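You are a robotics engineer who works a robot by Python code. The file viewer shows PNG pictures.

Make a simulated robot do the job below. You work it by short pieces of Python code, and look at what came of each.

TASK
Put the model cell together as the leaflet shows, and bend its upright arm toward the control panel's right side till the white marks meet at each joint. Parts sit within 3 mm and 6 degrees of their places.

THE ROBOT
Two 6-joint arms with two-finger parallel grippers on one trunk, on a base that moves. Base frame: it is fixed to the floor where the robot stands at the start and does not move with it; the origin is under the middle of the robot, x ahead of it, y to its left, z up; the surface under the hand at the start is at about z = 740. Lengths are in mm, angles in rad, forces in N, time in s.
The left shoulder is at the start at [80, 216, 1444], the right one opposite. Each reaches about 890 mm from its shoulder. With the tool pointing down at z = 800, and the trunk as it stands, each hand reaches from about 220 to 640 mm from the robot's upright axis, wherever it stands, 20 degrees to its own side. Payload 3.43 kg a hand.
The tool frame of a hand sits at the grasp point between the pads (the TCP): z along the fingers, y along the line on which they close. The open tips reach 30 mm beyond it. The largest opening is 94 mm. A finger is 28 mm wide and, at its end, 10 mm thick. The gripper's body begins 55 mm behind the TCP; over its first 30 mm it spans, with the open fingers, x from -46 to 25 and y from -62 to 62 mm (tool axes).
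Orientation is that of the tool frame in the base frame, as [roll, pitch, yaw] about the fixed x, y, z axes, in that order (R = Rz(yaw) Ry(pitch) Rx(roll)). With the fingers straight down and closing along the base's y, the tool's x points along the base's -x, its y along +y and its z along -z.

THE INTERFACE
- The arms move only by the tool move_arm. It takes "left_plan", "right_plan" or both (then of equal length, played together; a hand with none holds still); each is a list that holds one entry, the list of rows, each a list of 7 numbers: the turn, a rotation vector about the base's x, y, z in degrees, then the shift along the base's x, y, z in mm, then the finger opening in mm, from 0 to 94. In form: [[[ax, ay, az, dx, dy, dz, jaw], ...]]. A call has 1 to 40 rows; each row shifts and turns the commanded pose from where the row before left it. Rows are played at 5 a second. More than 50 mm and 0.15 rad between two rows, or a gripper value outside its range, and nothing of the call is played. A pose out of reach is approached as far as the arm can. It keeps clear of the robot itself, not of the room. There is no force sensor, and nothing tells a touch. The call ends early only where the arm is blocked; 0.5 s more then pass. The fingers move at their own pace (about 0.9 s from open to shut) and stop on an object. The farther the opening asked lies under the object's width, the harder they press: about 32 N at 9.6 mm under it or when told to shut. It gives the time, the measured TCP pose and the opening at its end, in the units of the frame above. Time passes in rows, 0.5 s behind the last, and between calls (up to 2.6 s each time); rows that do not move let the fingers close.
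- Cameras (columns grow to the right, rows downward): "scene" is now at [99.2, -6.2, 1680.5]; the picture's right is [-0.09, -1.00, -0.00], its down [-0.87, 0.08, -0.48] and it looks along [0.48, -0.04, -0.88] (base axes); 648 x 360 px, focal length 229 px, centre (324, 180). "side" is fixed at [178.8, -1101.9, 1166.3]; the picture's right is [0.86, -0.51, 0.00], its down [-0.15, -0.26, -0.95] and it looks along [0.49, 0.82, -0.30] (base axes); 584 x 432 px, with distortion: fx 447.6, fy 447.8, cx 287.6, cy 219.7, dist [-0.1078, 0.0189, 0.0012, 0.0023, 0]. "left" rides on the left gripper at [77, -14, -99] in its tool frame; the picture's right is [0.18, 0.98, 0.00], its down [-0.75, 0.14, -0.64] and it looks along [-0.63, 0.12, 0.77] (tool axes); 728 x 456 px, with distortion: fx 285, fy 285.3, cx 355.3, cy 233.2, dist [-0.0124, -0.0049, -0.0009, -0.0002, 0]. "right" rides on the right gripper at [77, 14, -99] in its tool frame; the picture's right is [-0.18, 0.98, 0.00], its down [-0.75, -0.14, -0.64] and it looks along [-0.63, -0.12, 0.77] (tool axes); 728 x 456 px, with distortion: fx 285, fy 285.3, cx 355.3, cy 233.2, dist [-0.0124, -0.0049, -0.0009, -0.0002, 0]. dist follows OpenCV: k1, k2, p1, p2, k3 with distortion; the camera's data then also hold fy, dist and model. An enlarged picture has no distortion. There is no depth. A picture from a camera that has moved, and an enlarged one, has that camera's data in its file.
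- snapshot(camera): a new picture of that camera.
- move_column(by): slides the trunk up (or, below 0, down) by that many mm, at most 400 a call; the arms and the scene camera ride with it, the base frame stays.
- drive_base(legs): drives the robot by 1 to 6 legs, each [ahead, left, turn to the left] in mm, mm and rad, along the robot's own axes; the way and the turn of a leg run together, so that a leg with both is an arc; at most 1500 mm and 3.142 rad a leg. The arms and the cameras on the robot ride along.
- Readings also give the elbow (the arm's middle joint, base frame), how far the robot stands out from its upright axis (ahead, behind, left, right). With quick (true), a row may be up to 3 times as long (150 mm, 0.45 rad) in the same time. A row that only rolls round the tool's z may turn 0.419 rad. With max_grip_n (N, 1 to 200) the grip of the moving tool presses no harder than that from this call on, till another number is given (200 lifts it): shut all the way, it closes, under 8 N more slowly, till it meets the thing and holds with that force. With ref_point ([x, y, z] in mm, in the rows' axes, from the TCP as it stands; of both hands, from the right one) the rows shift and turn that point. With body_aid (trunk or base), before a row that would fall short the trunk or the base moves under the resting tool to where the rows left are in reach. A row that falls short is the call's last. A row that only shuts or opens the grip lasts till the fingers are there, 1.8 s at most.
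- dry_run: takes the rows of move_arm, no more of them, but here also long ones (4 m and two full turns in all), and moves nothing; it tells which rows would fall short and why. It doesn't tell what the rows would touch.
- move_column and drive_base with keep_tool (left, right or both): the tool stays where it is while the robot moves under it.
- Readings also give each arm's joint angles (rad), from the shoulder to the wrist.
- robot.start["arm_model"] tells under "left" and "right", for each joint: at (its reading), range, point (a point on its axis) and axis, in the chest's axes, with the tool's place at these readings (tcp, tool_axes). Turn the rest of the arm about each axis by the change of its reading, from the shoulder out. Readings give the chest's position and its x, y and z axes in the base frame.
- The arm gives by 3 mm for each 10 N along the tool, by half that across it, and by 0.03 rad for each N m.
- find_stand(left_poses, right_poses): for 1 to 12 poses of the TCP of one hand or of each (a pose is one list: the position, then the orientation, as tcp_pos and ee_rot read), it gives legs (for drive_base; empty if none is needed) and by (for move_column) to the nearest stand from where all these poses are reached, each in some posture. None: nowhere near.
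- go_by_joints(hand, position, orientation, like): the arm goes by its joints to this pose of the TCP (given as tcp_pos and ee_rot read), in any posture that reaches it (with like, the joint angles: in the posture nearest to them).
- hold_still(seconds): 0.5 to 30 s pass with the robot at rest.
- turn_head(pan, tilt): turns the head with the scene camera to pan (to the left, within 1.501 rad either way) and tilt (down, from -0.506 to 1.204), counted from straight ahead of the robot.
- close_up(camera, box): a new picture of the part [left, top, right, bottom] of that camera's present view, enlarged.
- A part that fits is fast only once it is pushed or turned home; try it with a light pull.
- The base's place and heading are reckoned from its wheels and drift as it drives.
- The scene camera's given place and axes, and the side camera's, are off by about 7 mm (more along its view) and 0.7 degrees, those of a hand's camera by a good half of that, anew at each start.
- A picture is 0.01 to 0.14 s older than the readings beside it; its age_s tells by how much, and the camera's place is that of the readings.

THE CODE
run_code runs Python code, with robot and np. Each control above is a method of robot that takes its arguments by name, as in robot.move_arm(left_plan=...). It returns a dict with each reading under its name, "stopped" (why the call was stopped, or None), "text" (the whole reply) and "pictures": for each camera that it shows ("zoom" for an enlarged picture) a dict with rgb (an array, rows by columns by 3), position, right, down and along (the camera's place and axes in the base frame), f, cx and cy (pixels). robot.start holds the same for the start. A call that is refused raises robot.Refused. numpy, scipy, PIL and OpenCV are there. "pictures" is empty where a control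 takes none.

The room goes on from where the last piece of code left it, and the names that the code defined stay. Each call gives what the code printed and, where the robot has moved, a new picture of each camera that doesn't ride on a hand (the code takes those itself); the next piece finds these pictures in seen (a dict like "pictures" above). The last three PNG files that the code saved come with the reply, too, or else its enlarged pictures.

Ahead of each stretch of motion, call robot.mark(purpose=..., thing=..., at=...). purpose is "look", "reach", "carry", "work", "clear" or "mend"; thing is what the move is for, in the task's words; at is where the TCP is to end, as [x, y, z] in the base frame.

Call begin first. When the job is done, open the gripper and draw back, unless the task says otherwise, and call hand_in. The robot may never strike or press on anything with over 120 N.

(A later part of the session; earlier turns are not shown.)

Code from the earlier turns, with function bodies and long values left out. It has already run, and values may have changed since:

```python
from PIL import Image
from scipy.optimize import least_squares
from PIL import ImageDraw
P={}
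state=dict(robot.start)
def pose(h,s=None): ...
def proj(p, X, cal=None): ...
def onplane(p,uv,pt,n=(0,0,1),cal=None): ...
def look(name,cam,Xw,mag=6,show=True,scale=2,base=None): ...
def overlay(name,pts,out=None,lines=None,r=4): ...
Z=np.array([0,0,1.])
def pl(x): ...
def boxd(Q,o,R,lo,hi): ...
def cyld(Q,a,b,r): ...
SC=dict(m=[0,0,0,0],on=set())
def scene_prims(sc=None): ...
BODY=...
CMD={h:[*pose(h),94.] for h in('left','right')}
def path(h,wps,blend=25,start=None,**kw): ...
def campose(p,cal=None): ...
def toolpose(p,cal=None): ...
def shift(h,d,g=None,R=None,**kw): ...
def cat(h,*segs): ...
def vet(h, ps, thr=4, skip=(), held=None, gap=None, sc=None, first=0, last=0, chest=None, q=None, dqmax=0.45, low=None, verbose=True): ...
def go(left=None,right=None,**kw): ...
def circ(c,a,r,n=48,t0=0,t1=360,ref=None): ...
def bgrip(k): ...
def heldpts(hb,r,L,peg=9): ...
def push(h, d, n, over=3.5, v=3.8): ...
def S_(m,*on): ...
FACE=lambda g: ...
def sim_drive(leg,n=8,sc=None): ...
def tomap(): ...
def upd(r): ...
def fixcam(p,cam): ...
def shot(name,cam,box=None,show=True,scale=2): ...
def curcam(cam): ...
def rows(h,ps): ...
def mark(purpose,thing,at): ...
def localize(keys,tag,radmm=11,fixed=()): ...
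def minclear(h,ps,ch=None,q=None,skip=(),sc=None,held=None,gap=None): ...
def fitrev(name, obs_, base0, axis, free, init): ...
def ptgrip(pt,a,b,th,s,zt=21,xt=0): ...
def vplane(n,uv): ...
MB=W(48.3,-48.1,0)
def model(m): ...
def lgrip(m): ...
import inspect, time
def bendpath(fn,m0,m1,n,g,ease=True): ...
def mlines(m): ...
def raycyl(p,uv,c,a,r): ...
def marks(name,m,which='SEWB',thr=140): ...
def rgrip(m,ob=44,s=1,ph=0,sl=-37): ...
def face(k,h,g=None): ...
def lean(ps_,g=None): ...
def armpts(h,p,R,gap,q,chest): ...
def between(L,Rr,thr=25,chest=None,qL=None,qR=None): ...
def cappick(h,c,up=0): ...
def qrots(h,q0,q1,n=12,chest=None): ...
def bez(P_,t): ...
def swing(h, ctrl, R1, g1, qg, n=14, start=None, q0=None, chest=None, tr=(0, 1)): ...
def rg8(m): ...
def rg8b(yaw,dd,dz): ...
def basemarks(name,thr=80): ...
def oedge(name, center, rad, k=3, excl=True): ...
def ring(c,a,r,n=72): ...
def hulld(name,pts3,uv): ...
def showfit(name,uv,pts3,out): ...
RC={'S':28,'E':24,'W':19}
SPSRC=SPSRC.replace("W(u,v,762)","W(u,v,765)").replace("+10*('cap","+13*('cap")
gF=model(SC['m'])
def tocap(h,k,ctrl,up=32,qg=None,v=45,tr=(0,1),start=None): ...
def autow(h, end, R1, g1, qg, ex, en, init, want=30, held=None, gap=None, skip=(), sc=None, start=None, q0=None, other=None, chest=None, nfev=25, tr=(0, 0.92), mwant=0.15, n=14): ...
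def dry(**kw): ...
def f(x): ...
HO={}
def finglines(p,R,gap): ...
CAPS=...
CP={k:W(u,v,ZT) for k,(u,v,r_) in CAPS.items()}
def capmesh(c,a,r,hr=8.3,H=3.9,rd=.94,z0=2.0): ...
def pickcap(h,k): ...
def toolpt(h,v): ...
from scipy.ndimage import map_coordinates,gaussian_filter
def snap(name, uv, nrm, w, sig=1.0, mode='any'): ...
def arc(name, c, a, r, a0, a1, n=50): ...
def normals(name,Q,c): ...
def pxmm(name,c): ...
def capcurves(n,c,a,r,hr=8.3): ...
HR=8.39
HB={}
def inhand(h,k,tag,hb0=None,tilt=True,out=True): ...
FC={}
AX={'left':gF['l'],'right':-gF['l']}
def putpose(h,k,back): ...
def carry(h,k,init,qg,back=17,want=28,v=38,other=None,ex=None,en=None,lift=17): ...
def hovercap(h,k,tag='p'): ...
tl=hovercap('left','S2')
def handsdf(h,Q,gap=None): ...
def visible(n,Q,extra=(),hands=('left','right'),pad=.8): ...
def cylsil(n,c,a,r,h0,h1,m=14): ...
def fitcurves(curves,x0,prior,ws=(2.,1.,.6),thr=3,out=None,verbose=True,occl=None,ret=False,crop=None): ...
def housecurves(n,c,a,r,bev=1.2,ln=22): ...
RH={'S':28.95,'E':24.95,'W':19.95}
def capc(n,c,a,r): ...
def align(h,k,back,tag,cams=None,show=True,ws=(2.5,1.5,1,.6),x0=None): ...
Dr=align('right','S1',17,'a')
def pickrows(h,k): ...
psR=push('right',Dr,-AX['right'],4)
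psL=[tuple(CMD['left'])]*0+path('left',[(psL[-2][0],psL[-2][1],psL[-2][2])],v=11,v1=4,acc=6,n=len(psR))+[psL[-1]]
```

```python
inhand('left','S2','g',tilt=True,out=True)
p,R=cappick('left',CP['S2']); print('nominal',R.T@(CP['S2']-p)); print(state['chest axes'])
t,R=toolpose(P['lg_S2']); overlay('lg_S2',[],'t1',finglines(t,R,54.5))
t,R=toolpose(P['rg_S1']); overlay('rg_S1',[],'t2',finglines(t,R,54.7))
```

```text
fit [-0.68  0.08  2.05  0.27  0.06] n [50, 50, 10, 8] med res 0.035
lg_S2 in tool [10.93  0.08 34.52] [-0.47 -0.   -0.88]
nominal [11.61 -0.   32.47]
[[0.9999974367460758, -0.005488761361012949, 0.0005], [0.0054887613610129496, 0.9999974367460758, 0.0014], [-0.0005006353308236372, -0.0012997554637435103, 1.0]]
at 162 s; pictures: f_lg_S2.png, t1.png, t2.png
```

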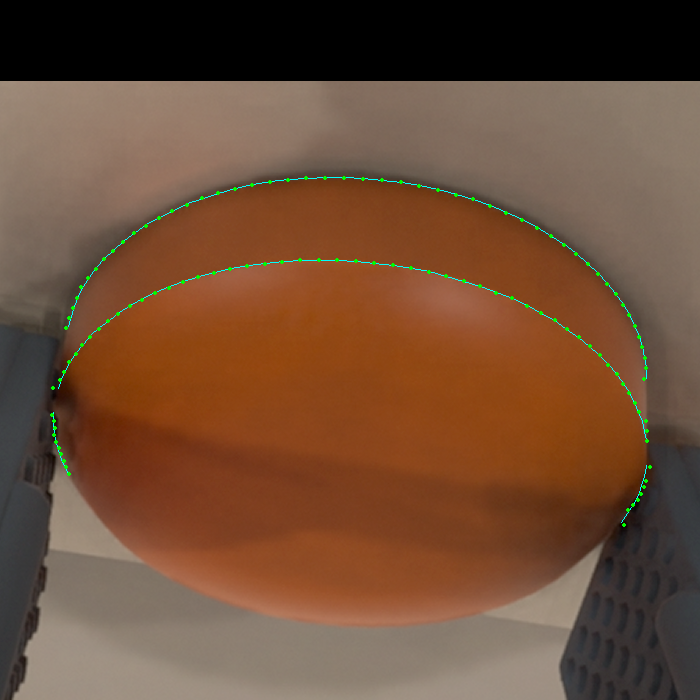

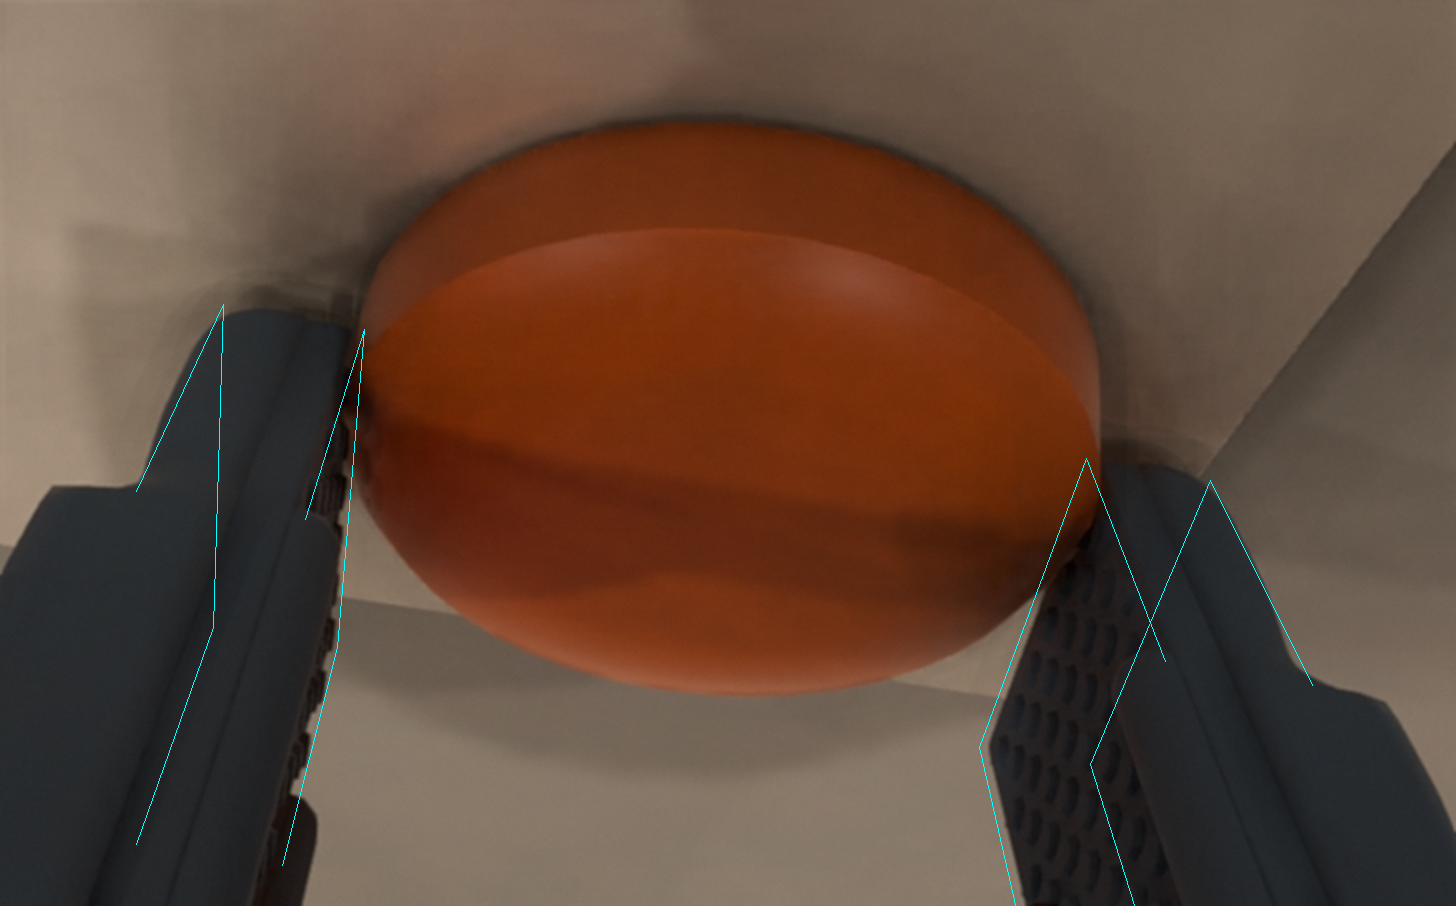

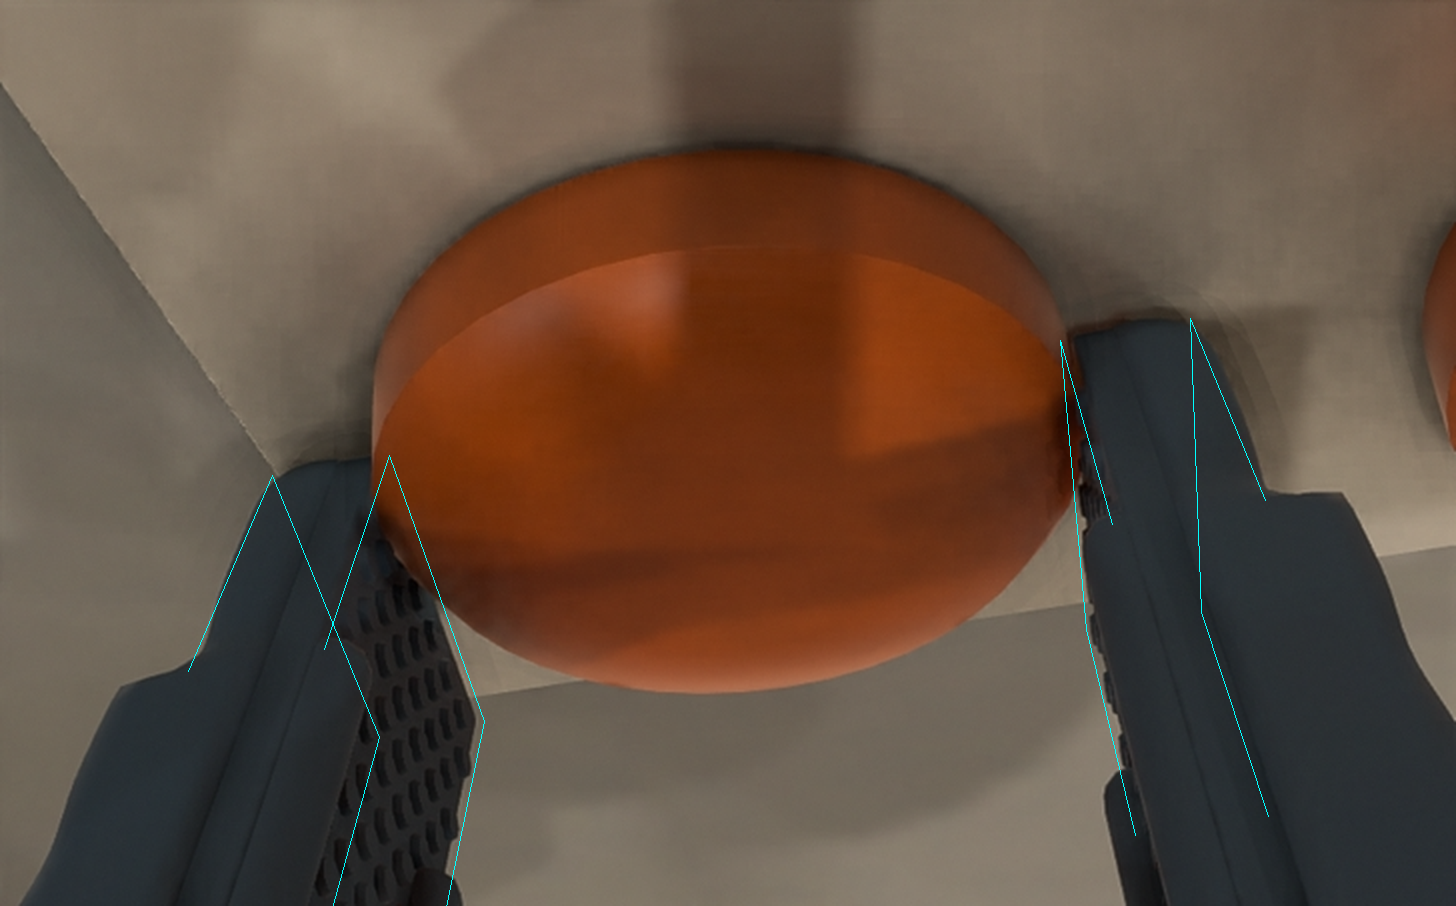

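```python
HB['left']=(np.array([10.92,0.04,34.35]),HB['left'][1])
a0=pose('right')[0]
psR=shift('right',6.4*AX['right'],v=3,acc=3); psL=path('left',[(CMD['left'][0]+17*Z,*CMD['left'][1:])],v=7,v0=3,v1=4,acc=4)
mark('work','large orange cap',psR[-1][0]); go(left=psL,right=psR)
print('moved',(pose('right')[0]-a0)@AX['right'])
D=align('right','S1',0.3,'c',show=False)
def capcurves(n,c,a,r,hr=8.39):
    return [(n,arc(n,c,a,r,-76,76),c,'any',1),(n,arc(n,c+hr*a,a,r,-72,72),c+hr*a,'any',1)]
hb=inhand('left','S2','u',HB['left']); hb=inhand('right','S1','u',HB['right'])
```

```text
left [524.4 288.3 805.3] err [-2.08 -0.17  1.48] [ 0.   -0.14 -0.2 ] gap 54.5 q [ 0.17  0.01  1.83 -0.04 -1.35  0.07]
right [ 397.7 -101.9  840.8] err [ 1.06  0.6  -0.05] [ 0.08  0.09 -0.17] gap 54.7 q [-0.06 -0.53  1.93  1.5  -0.56  0.37]
chest [-2.8, -11.0, 1299.6] t 162.6 stopped None
moved 0.22278124321168907
fit [ 0.06 -0.    0.89  0.73 -0.07 -0.64  0.55 -1.04  0.14 -0.06  0.03  0.04] n [50, 29, 13, 2, 21, 32, 4, 0, 14, 1, 0, 14, 12] med res 0.033
S1 cap offset d,z,axial [ 0.06 -0.    0.89] tilt 0.18
fit [-0.01  0.01  0.34  0.35  0.01] n [50, 36] med res 0.025
lu_S2 in tool [10.91  0.05 34.69] [-0.47 -0.   -0.88]
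fit [ 0.18 -0.01  0.25  0.37 -0.12] n [50, 29] med res 0.018
ru_S1 in tool [11.46  0.02 32.36] [-0.43  0.   -0.9 ]
at 163 s; pictures: scene, side, f_lu_S2.png, f_ru_S1.png
```

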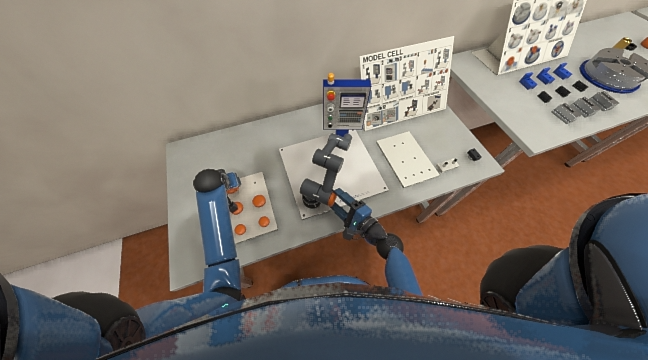

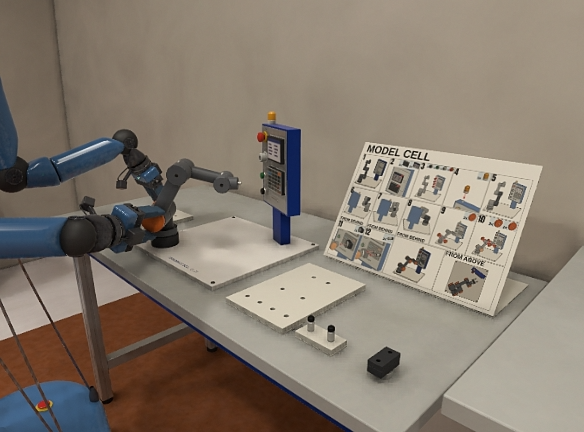

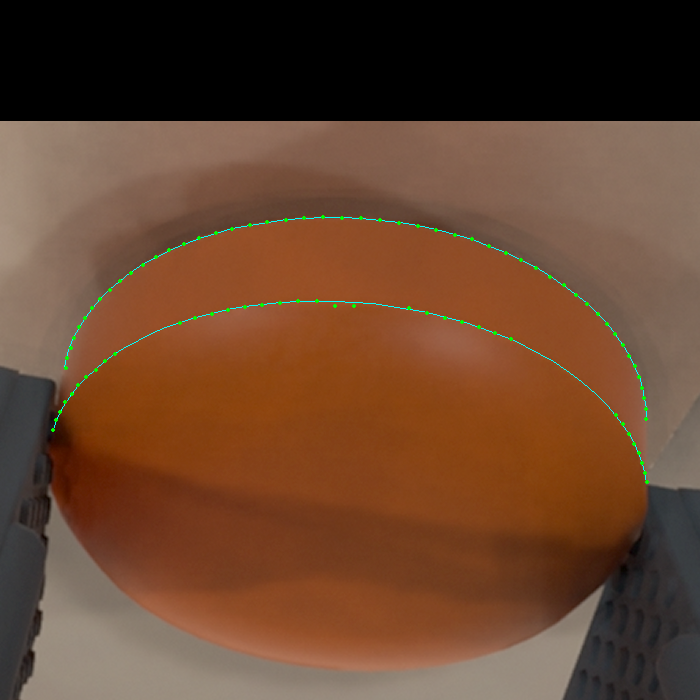

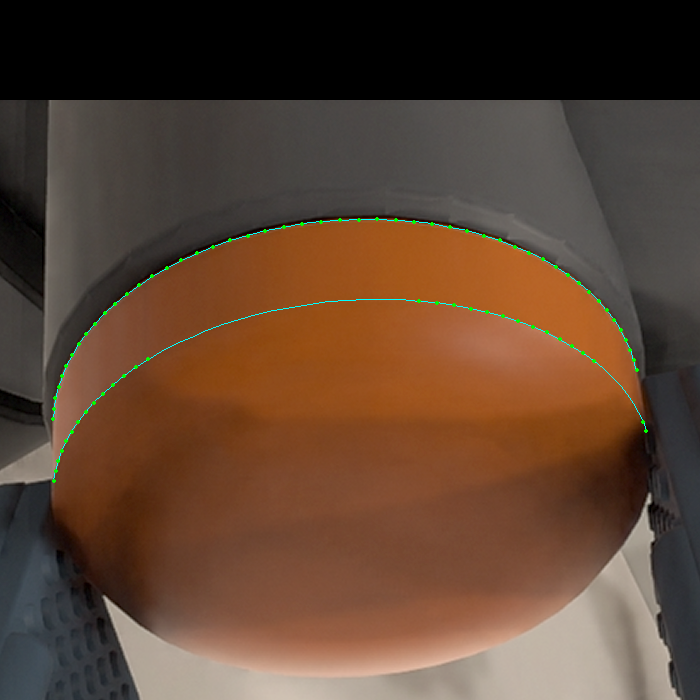

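```python
def carry(h,k,init,qg,back=17,want=28,v=38,other=None,ex=None,en=None,lift=17,tr=(.05,.9)):
    p,R,g_=CMD[h]; r_=CAPS[k][2]; held=heldpts(HB[h],r_,14); sc={'m':SC['m'],'on':SC['on']|{k}}
    up=path(h,[(p+lift*Z,R,g_)],v=7,v0=3,v1=8,acc=4) if lift else []; st=up[-1] if lift else tuple(CMD[h]); p1,R1=putpose(h,k,back)
    w=autow(h,p1,R1,g_,qg,45*Z if ex is None else ex,45*AX[h] if en is None else en,init,want=want,held=held,gap=2*r_,sc=sc,start=st,other=other,tr=tr)
    ps=up+path(h,w,blend=15,v=v,start=st,v0=9)
    vet(h,ps,thr=5,held=held,gap=2*r_,sc=sc,first=len(up)+1,low=-12); return ps
SPSRC=SPSRC.replace("(30+13*('capS' in on))","(30+15*('SL' in on))").replace("(74+13*('capS' in on))","(74+15*('SR' in on))").replace("(12+13*('capE' in on))","(12+15*('EL' in on))").replace("(74+13*('capE' in on))","(74+15*('ER' in on))").replace("(10+13*('capW' in on))","(10+15*('WL' in on))").replace("(61+13*('capW' in on))","(61+15*('WR' in on))").replace("*l,28)","*l,29)").replace("*l,24)","*l,25)"); exec(SPSRC)
HB['left']=(np.array([10.92,0.04,34.5]),HB['left'][1])
psL=carry('left','S2',[[530,220,870]],[0,0,1.7,1.4,-1.65,.2],lift=0,ex=35*Z,v=36)
def relrows(h,k,d=34):
    p,R,_=CMD[h]; g_=2*CAPS[k][2]+14; ps=cat(h,g_,([(p+d*AX[h],R,g_)],dict(v=20,v1=10))); vet(h,ps,first=3,low=0); return ps
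psR=relrows('right','S1'); between(psL,psR)
mark('carry','large orange cap',putpose('left','S2',0)[0]); go(left=psL,right=psR); SC['on']|={'S2','SR'}
hb=inhand('left','S2','h',HB['left'],out=False)
Dl=align('left','S2',17,'a',['left','scene'])
look('v1','scene',FC['S','left']-35*gF['l'],6,True); look('v2','side',FC['S','right']+20*gF['l'],6,True)
```

```text
autow [522. 196. 841.] viol 0.0 len 240.0
left 17 rows; ik err 0.0 margin 0.19 min|j6| 1.4 max dq 0.1 q end [ 0.14  0.26  1.17  1.36 -1.77  0.16] [(8.0, 16, ('held', 'msh')), (12.9, 16, ('held', 'mbase')), (15.8, 0, ('held', 'ctray')), (16.9, 16, ('fing', 'mbase'))]
right 4 rows; ik err 0.0 margin 0.58 min|j6| 0.57 max dq 0.08 q end [ 0.15 -0.57  1.95  1.51 -0.76  0.31] [(5.2, 0, ('fing', 'mup')), (6.9, 0, ('fing', 'msh')), (39.4, 0, ('fing', 'plate')), (44.3, 0, ('fing', 'mbase'))]
between arms 161 at row 16
left [492.8  62.2 844.1] err [-1.13 -2.13  1.82] [ 0.09 -0.01  0.13] gap 54.5 q [ 0.14  0.25  1.19  1.36 -1.77  0.17]
right [ 377.2 -132.7  841.6] err [-1.68 -1.21  0.75] [ 0.08  0.09 -0.17] gap 69.7 q [ 0.15 -0.58  1.95  1.51 -0.76  0.31]
chest [-2.0, -10.8, 1300.5] t 166.5 stopped None
fit [ 0.09 -0.09  0.3   0.66 -0.05] n [50, 47] med res 0.024
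lh_S2 in tool [11.01 -0.05 34.8 ] [-0.48  0.   -0.88]
fit [-0.55  1.25 -1.84  0.93 -0.85  0.5   0.74 -0.28 -0.5 ] n [50, 47, 14, 14, 31, 36, 5, 5, 30, 14, 14, 30] med res 0.092
S2 cap offset d,z,axial [-0.55  1.25 -1.84] tilt 0.16
at 167 s; pictures: scene, side, f_aS2_left.png, v1.png, v2.png
```

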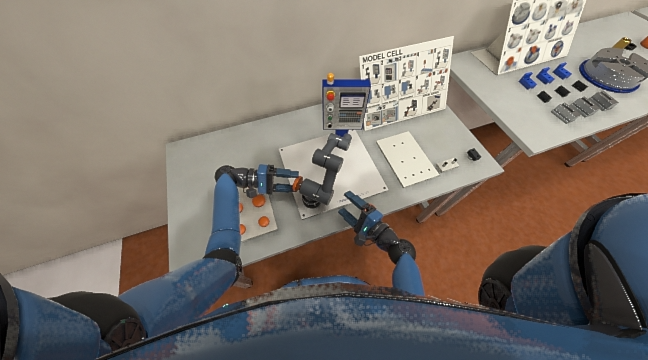

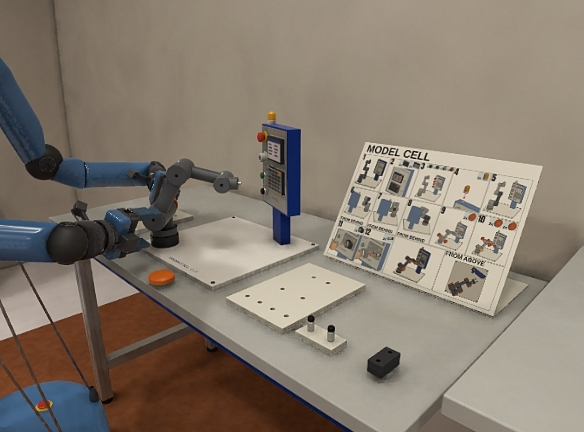

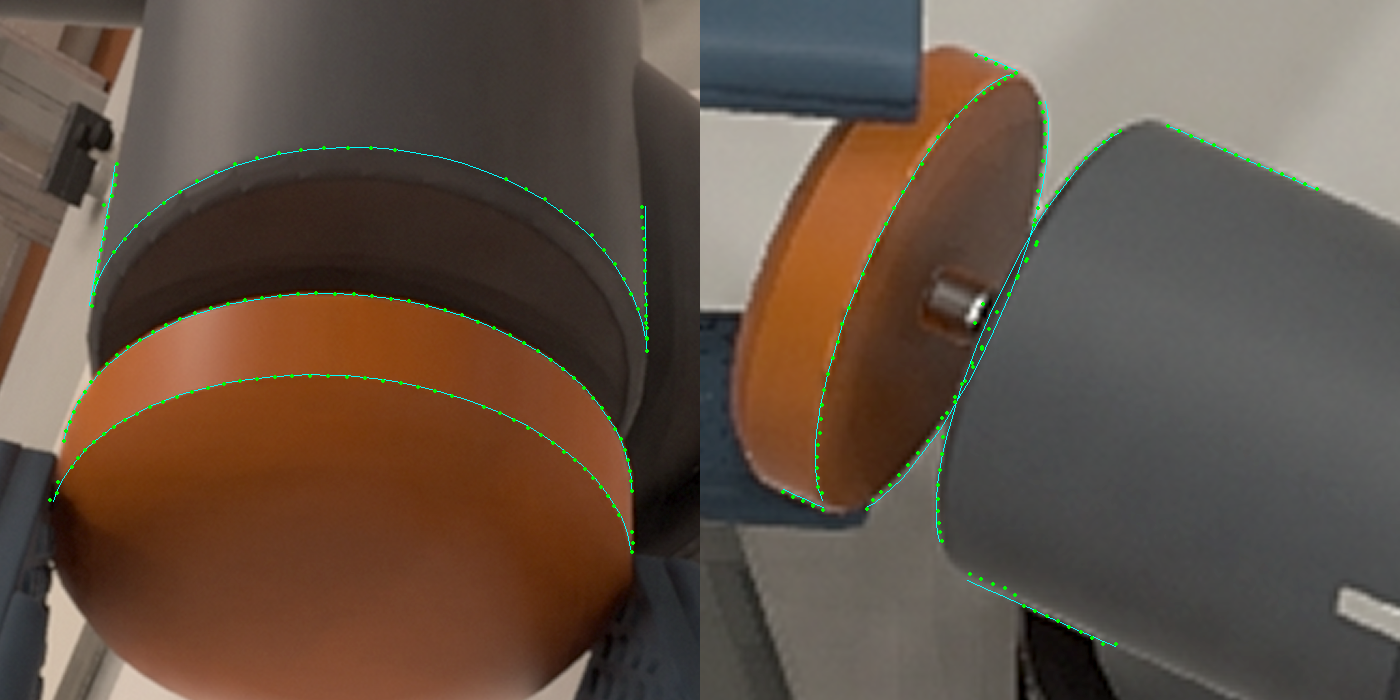

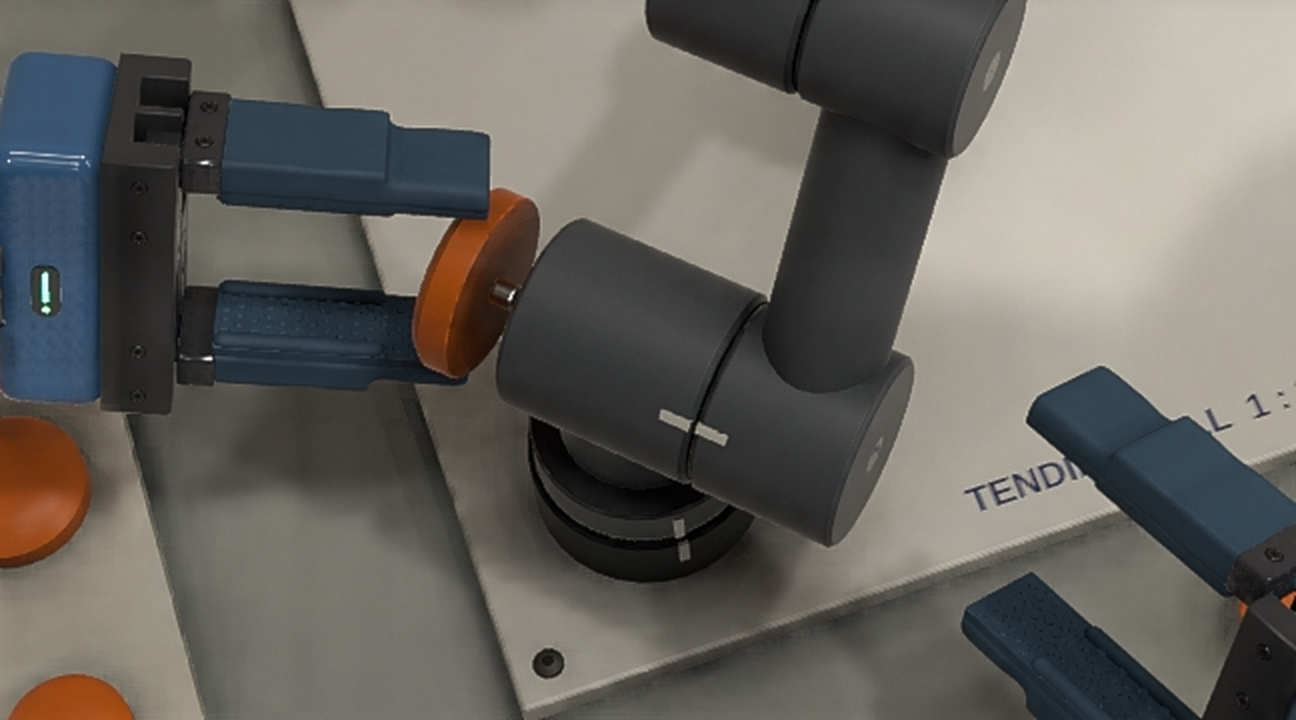

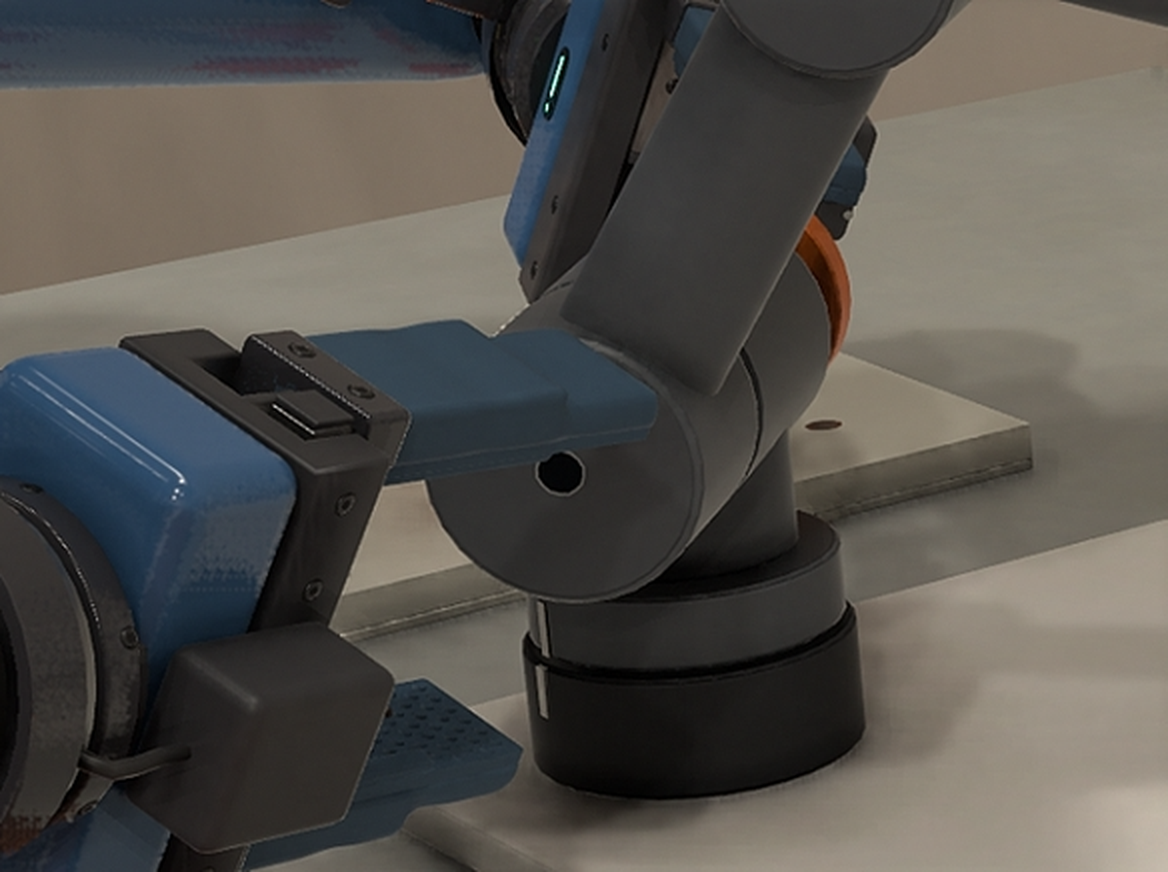

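```python
SC['on']-={'SR'}
x=onplane('a1',(161*2,277*2),748.); print(x,pl(x))
look('fs','side',x,6,True); shot('fr','right',None,True); look('fc','scene',x,5,True)
```

```text
[ 392.27 -198.84  748.  ] [ -60.15 -215.96  748.  ]
at 167 s; pictures: fs.png, fr.png, fc.png
```

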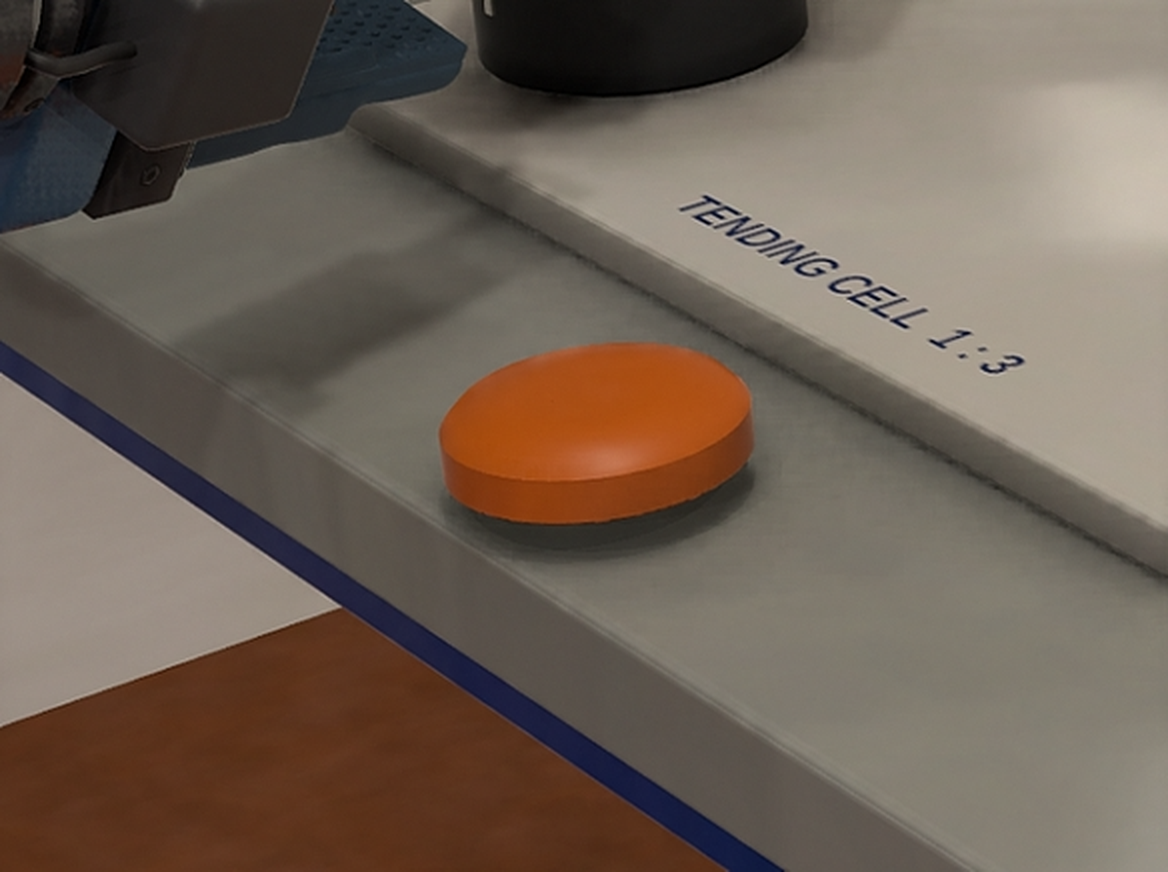

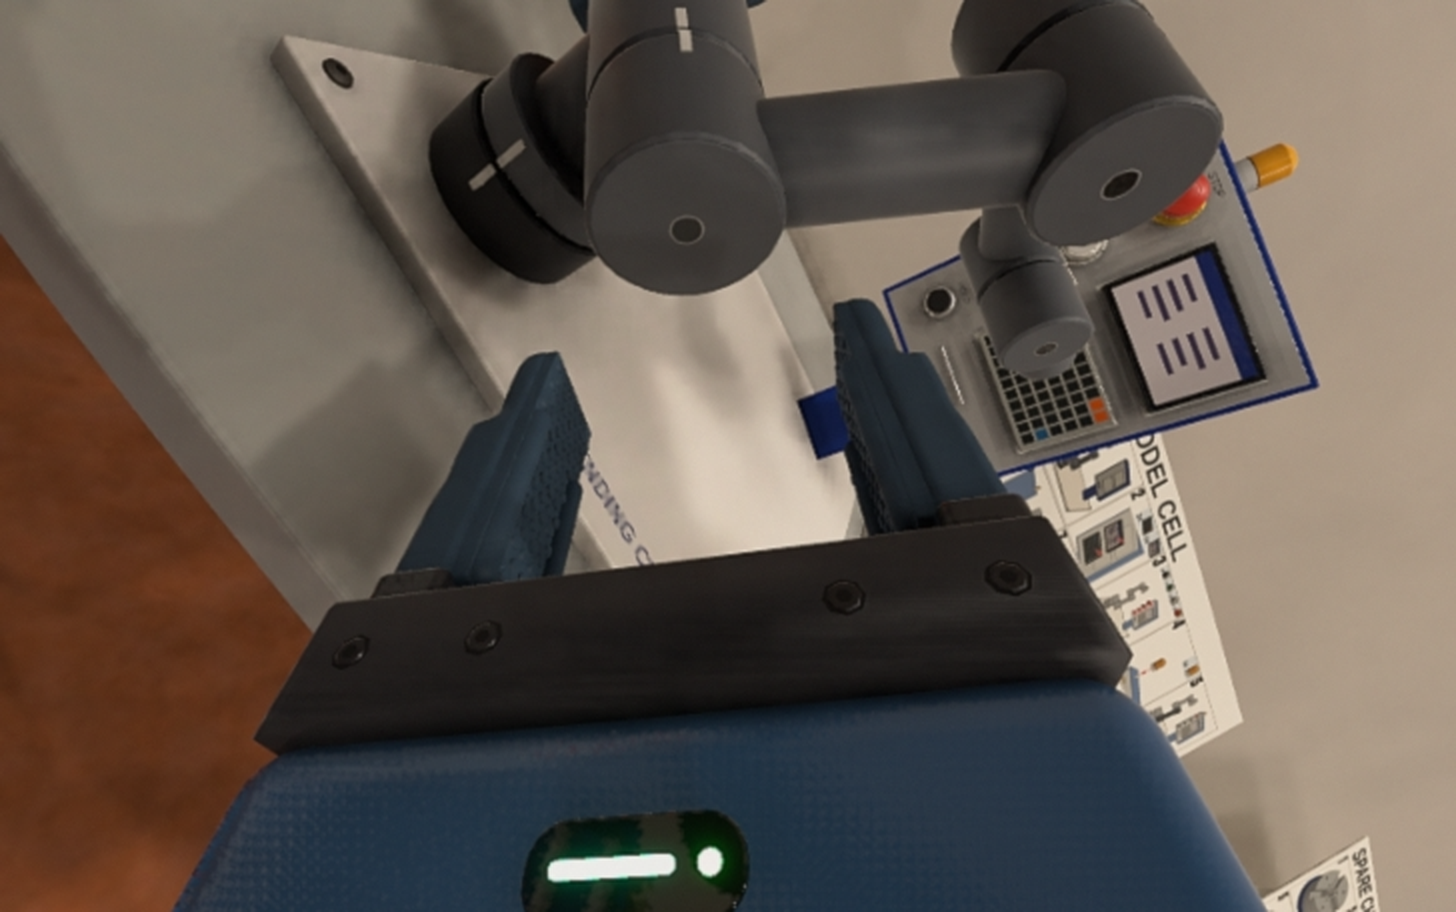

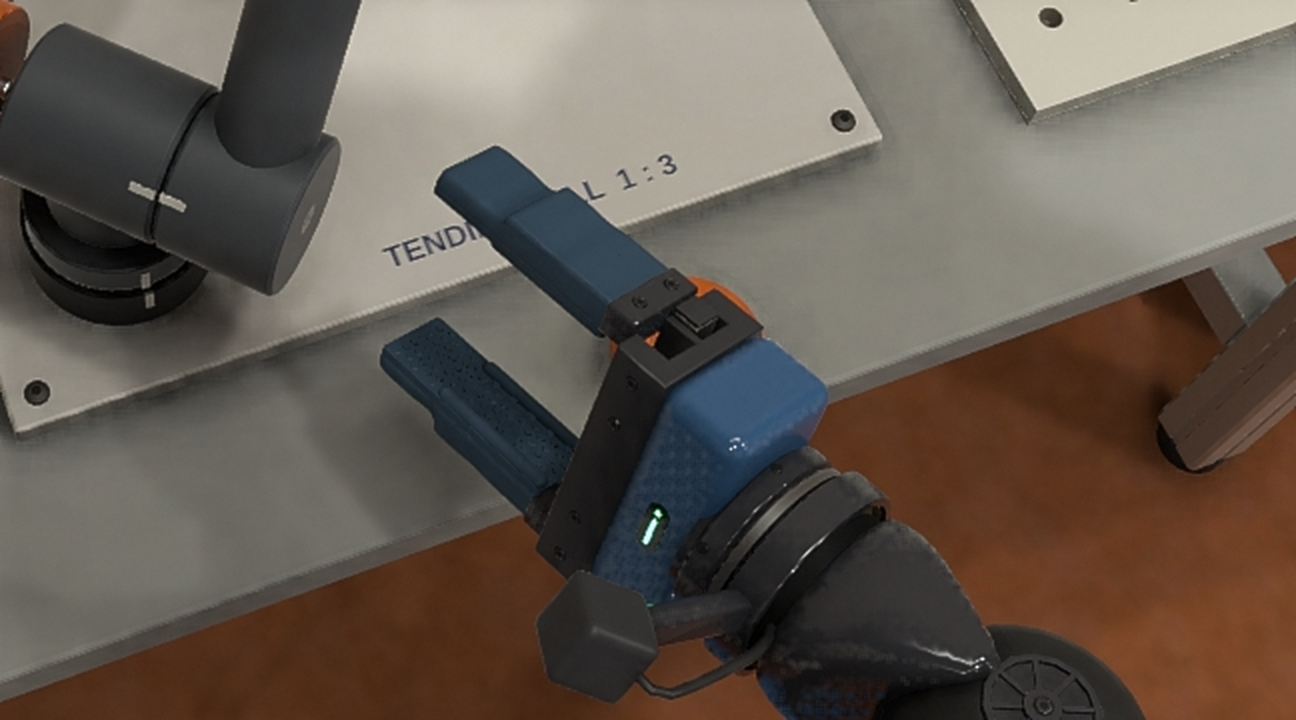

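```python
def profile(n,c,a,r,ang=0,span=5):
    # brightness along the axis direction across the near edge (mm along the axis at radius r)
    p=P[n]; g=p['rgb'].astype(float); hs=np.arange(-span,span+.01,.2); out=[]
    for t in(ang-6,ang-3,ang,ang+3,ang+6):
        q0=arc(n,c,a,r,t,t,1)[0]; uv=proj(p,q0+hs[:,None]*a)/p['scale']-.5
        out.append(np.stack([map_coordinates(g[...,j],[uv[:,1],uv[:,0]],order=1) for j in range(3)],1))
    return hs,np.mean(out,0)
tiles=[]
for n in('aS1_right','bS1_right','cS1_right'):
    c,a=FC['S','right'],AX['right']; q0=arc(n,c,a,28,15,15,1)[0]; u,v=proj(P[n],q0)/2; k=pxmm(n,q0)/2; w=int(9*k)
    im=Image.fromarray(P[n]['rgb']).crop((int(u-w),int(v-w),int(u+w),int(v+w))).resize((460,460),Image.BICUBIC).point(lambda v:int(255*(v/255)**.6)); tiles.append(np.array(im)); print(n,k,2*w/k)
Image.fromarray(np.hstack(tiles)).save('t1.png')
n='aS1_right'; c,a=FC['S','right'],AX['right']
look('rface','right',c,4,False)
fitcurves(lambda x:[('rface',Q,c,'any',1) for Q in cylsil('rface',c+x[:3],a,28.95,-20,-3)]+[('rface',arc('rface',c+x[:3]-x[3]*a,a,28.95,-70,70),c,'any',1),('rface',arc('rface',c+x[:3],a,28.95-x[4],-70,70),c,'any',1),('rface',arc('rface',c+x[:3],a,28.95-x[4],130,230),c,'any',1)],[0,0,0,2,2],lambda x:[0.],ws=(1.2,.8,.5),out=['rface'],thr=2)
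```

```text
aS1_right 4.908045396185562 17.929744510593135
bS1_right 5.2433206033774225 17.92757054364576
cS1_right 5.282070185342852 17.796052816723144
fit [ 0.21  0.62 -0.32  1.55  1.5 ] n [14, 9, 40, 35, 50] med res 0.045
at 167 s; pictures: t1.png, f_rface.png
```

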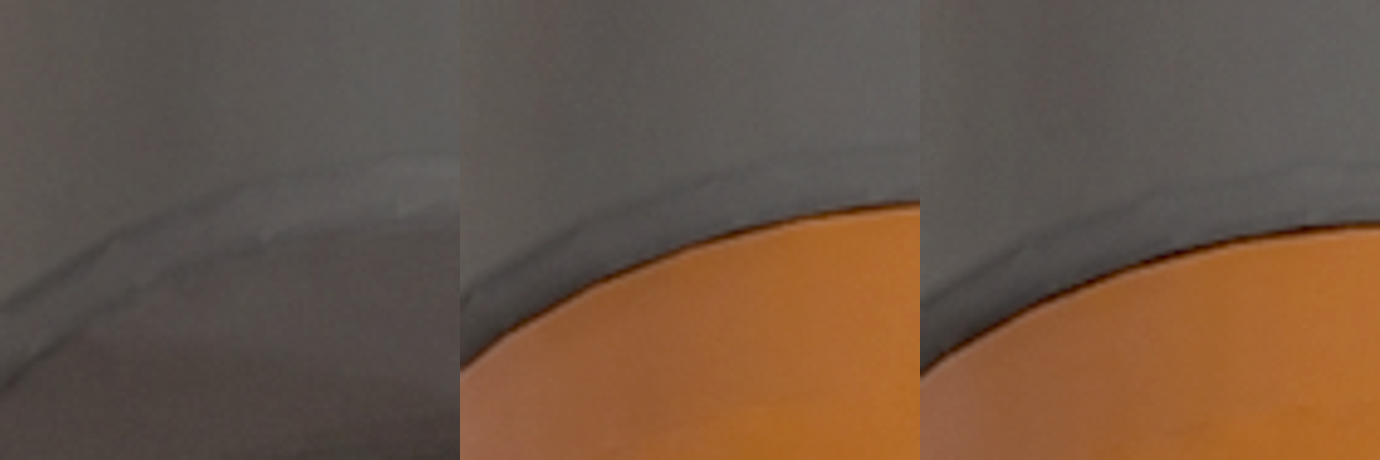

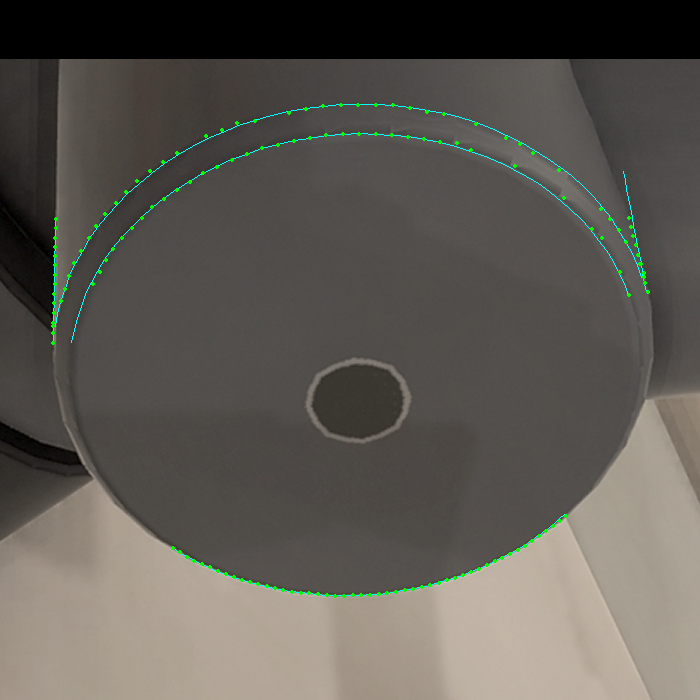

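```python
def housecurves(n,c,a,r,bev=1.5,ln=22):
    cp=campose(P[n])[0]; front=(cp-c)@a>0; o=[(n,Q,c-10*a,'any',1) for Q in cylsil(n,c,a,r,-ln,-2.5)]
    if P[n]['cam'] in('left','right'): o+=[(n,arc(n,c-bev*a,a,r,-70,70,36),c,'any',.7)]+([(n,arc(n,c,a,r-bev,-60,60,30),c,'any',.7)] if INNER else [])
    elif front: o+=[(n,arc(n,c,a,r-bev,110,250,30),c,'any',1)]
    elif (cp-c)@a/np.linalg.norm(cp-c)>-.7: o+=[(n,arc(n,c,a,r-bev,-60,60,30),c-10*a,'any',1)]
    else: o+=[(n,arc(n,c-bev*a,a,r,-70,70,30),c-10*a,'any',1)]
    return o
def align(h,k,back,tag,cams=None,show=True,ws=(2.5,1.5,.8,.5),x0=None):
    global INNER
    INNER=back>6
    j=k[0]; c,a=FC[j,h],AX[h]; r_=RC[j]-.05; cams=cams or [h,'scene','side']; ns=[]; d_=gF['d']; B=np.array([d_,Z,a]); g=model(SC['m'])
    for cam in cams:
        n=f'{tag}{k}_{cam}'; look(n,cam,c+(back/2 if cam==h else back)*a,2.3*min(1.3,28/r_) if cam==h else 6,False); ns.append(n)
    ax=pose(h)[1]@HB[h][1]; pr=scene_prims(); l=g['l']
    base=[pr[q] for q in('mup','mfo','mfl','mbase')]+[(lambda Q,q=q:cyld(Q,FC[q,'left'],FC[q,'right'],RH[q])-1) for q in 'SEW' if q!=j]
    hs=lambda m:lambda Q:cyld(Q,FC[j,'left'],FC[j,'right'],RH[j])-m; cp_=lambda m:lambda Q:cyld(Q,c+back*a,c+(back+HR+2)*a,r_)-m
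    def curves(x):
        o=[]
        for i,n in enumerate(ns):
            nu=x[3+3*i:6+3*i]; o+=capc(n,c+back*a+x[:3]@B+nu,ax,r_)
            if P[n]['cam']!='side': o+=housecurves(n,c+nu,a,RH[j],1.5)
        return o
    def occl(cu):
        iscap=(cu[1].mean(0)-c)@a>back*.5 if back>6 else None
        return visible(cu[0],cu[1],base+([hs(-.5),cp_(-1)] if iscap is None else [hs(2.),cp_(-1)] if iscap else [hs(-1.6),cp_(2.)]))
    sg=np.concatenate([[.15 if cam=='side' else 1.]*3 for cam in cams])
    # start: the hand camera's own error is about the reading's error
    xi=np.zeros(3+3*len(ns)); xi[:3]=B@(pose(h)[0]+pose(h)[1]@HB[h][0]-c-back*a)*.6 if x0 is None else x0
    if h in cams: t,R=toolpose(P[ns[cams.index(h)]]); i=cams.index(h); xi[3+3*i:6+3*i]=t+R@HB[h][0]-(c+back*a+xi[:3]@B)
    x=fitcurves(curves,xi,lambda x:np.r_[x[3:]/sg*.1,x[:3]*.02],ws=ws,occl=occl,out=ns[:2] if show else None)
    print(k,'cap offset d,z,axial',x[:3].round(2),'tilt',np.degrees(np.arccos(min(1,ax@a))).round(2)); return back*a+x[:3]@B
_=align('left','S2',15.5,'a',['left'],False,ws=(1.2,.8,.5),x0=[-.5,1.2,0]); _=align('left','S2',15.5,'a',['left','scene','side'],False,ws=(1.5,.8,.5),x0=[-.5,1.2,0])
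Dl=align('left','S2',15.5,'a',['left','scene'],True,ws=(1.5,.8,.5),x0=[-.5,1.2,0])
```

```text
fit [-1.25  1.72  0.81  0.88 -1.69  0.24] n [46, 44, 14, 14, 32, 30] med res 0.056
S2 cap offset d,z,axial [-1.25  1.72  0.81] tilt 0.16
fit [-0.55  1.12 -0.31  0.89 -0.72  0.67  0.58 -0.3  -0.28  0.04  0.01  0.79] n [46, 45, 14, 14, 33, 30, 35, 5, 5, 14, 14, 14, 30, 16, 0] med res 0.075
S2 cap offset d,z,axial [-0.55  1.12 -0.31] tilt 0.16
fit [-0.53  1.1  -0.34  0.89 -0.67  0.69  0.63 -0.26 -0.3 ] n [46, 44, 14, 14, 32, 30, 35, 5, 5, 14, 14, 14, 30] med res 0.08
S2 cap offset d,z,axial [-0.53  1.1  -0.34] tilt 0.16
at 167 s; pictures: f_aS2_left.png
```

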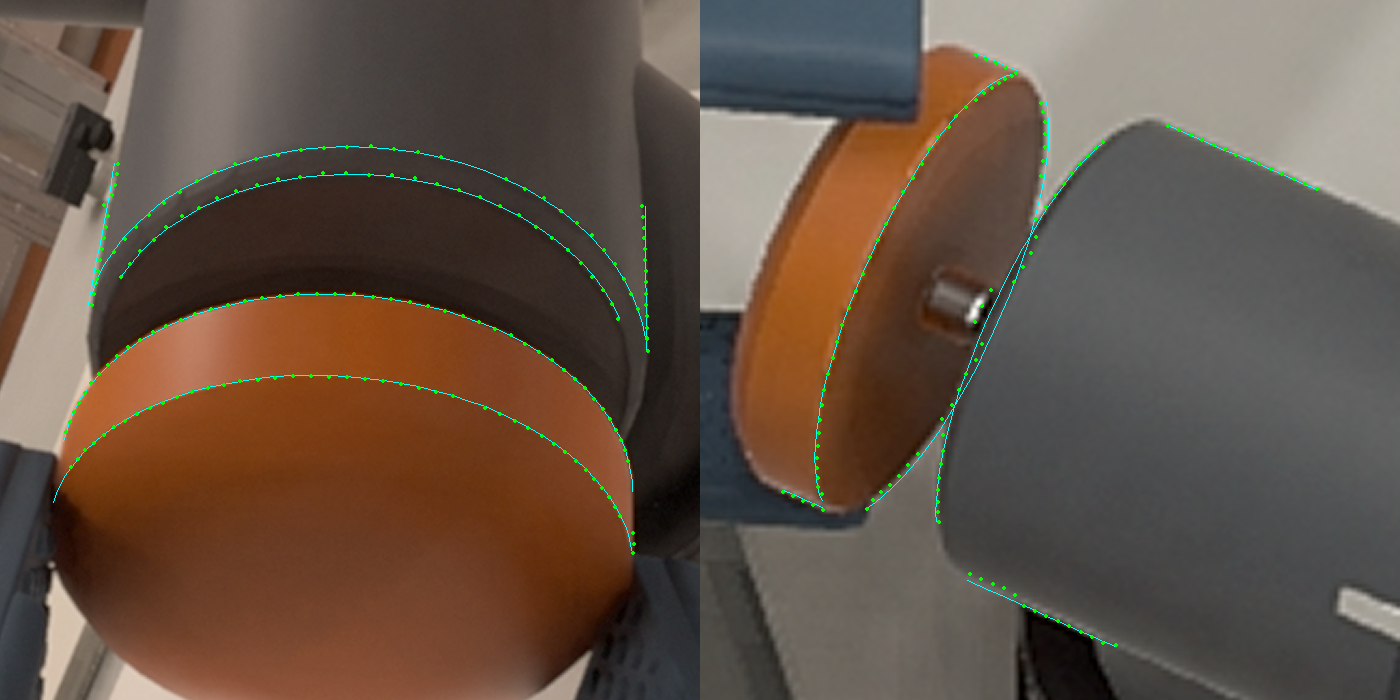

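```python
psL=push('left',Dl,-AX['left'],7.5)
vet('left',psL,skip=(('fing','msh'),('fing','mup')),gap=56); between(psL,None)
mark('carry','large orange cap',putpose('left','S2',0)[0]); go(left=psL)
print('err along push',(pose('left')[0]-CMD['left'][0])@AX['left'])
D1=align('left','S2',0.5,'b',['left','scene'],True,ws=(1.5,.8,.5),x0=[0,0,0]); hb=inhand('left','S2','b',HB['left'],out=False)
def edgezoom(ns,h,j,out='t1'):
    tiles=[]
    for n in ns:
        c,a=FC[j,h],AX[h]; q0=arc(n,c,a,RC[j],5,5,1)[0]; u,v=proj(P[n],q0)/2; k=pxmm(n,q0)/2; w=int(9*k)
        tiles.append(np.array(Image.fromarray(P[n]['rgb']).crop((int(u-w),int(v-w),int(u+w),int(v+w))).resize((460,460),Image.BICUBIC).point(lambda v:int(255*(v/255)**.6))))
    Image.fromarray(np.hstack(tiles)).save(out+'.png')
edgezoom(['aS2_left','bS2_left'],'left','S')
```

```text
left 7 rows; ik err 0.0 margin 0.24 min|j6| 1.73 max dq 0.01 q end [ 0.1   0.22  1.23  1.37 -1.73  0.18] [(-3.5, 6, ('fing', 'mbase')), (33.1, 0, ('body', 'E1')), (38.0, 0, ('body', 'ctray')), (44.8, 1, ('body', 'table'))]
Traceback (most recent call last):
  File "code137", line 2, in <module>
    vet('left',psL,skip=(('fing','msh'),('fing','mup')),gap=56); between(psL,None)
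    ~~~^^^^^^^^^^^^^^^^^^^^^^^^^^^^^^^^^^^^^^^^^^^^^^^^^^^^^^^^
  File "code56", line 15, in vet
    assert em<.6 and mm>.01 and dqm<dqmax and not bad,('path refused',em,mm,dqm,bad[:6])
           ^^^^^^^^^^^^^^^^^^^^^^^^^^^^^^^^^^^^^^^^^^
AssertionError: ('path refused', np.float64(0.014764591006269256), np.float64(0.24214206430073548), np.float64(0.013817251463890567), [(4, 'fing', 'mbase', 1.0), (4, 'fing', 'mbase', 2.6), (5, 'fing', 'mbase', -1.7), (5, 'fing', 'mbase', -0.4), (6, 'fing', 'mbase', -3.5), (6, 'fing', 'mbase', -2.6)])
at 167 s; pictures: none, as the robot has not moved
```

```python
overlay('sd_c1',[],'t1',[circ(MB+z*Z,Z,r_) for z,r_ in((751,37),(779,37),(797,35),(797,25))])
```

```text
at 167 s; pictures: t1.png
```

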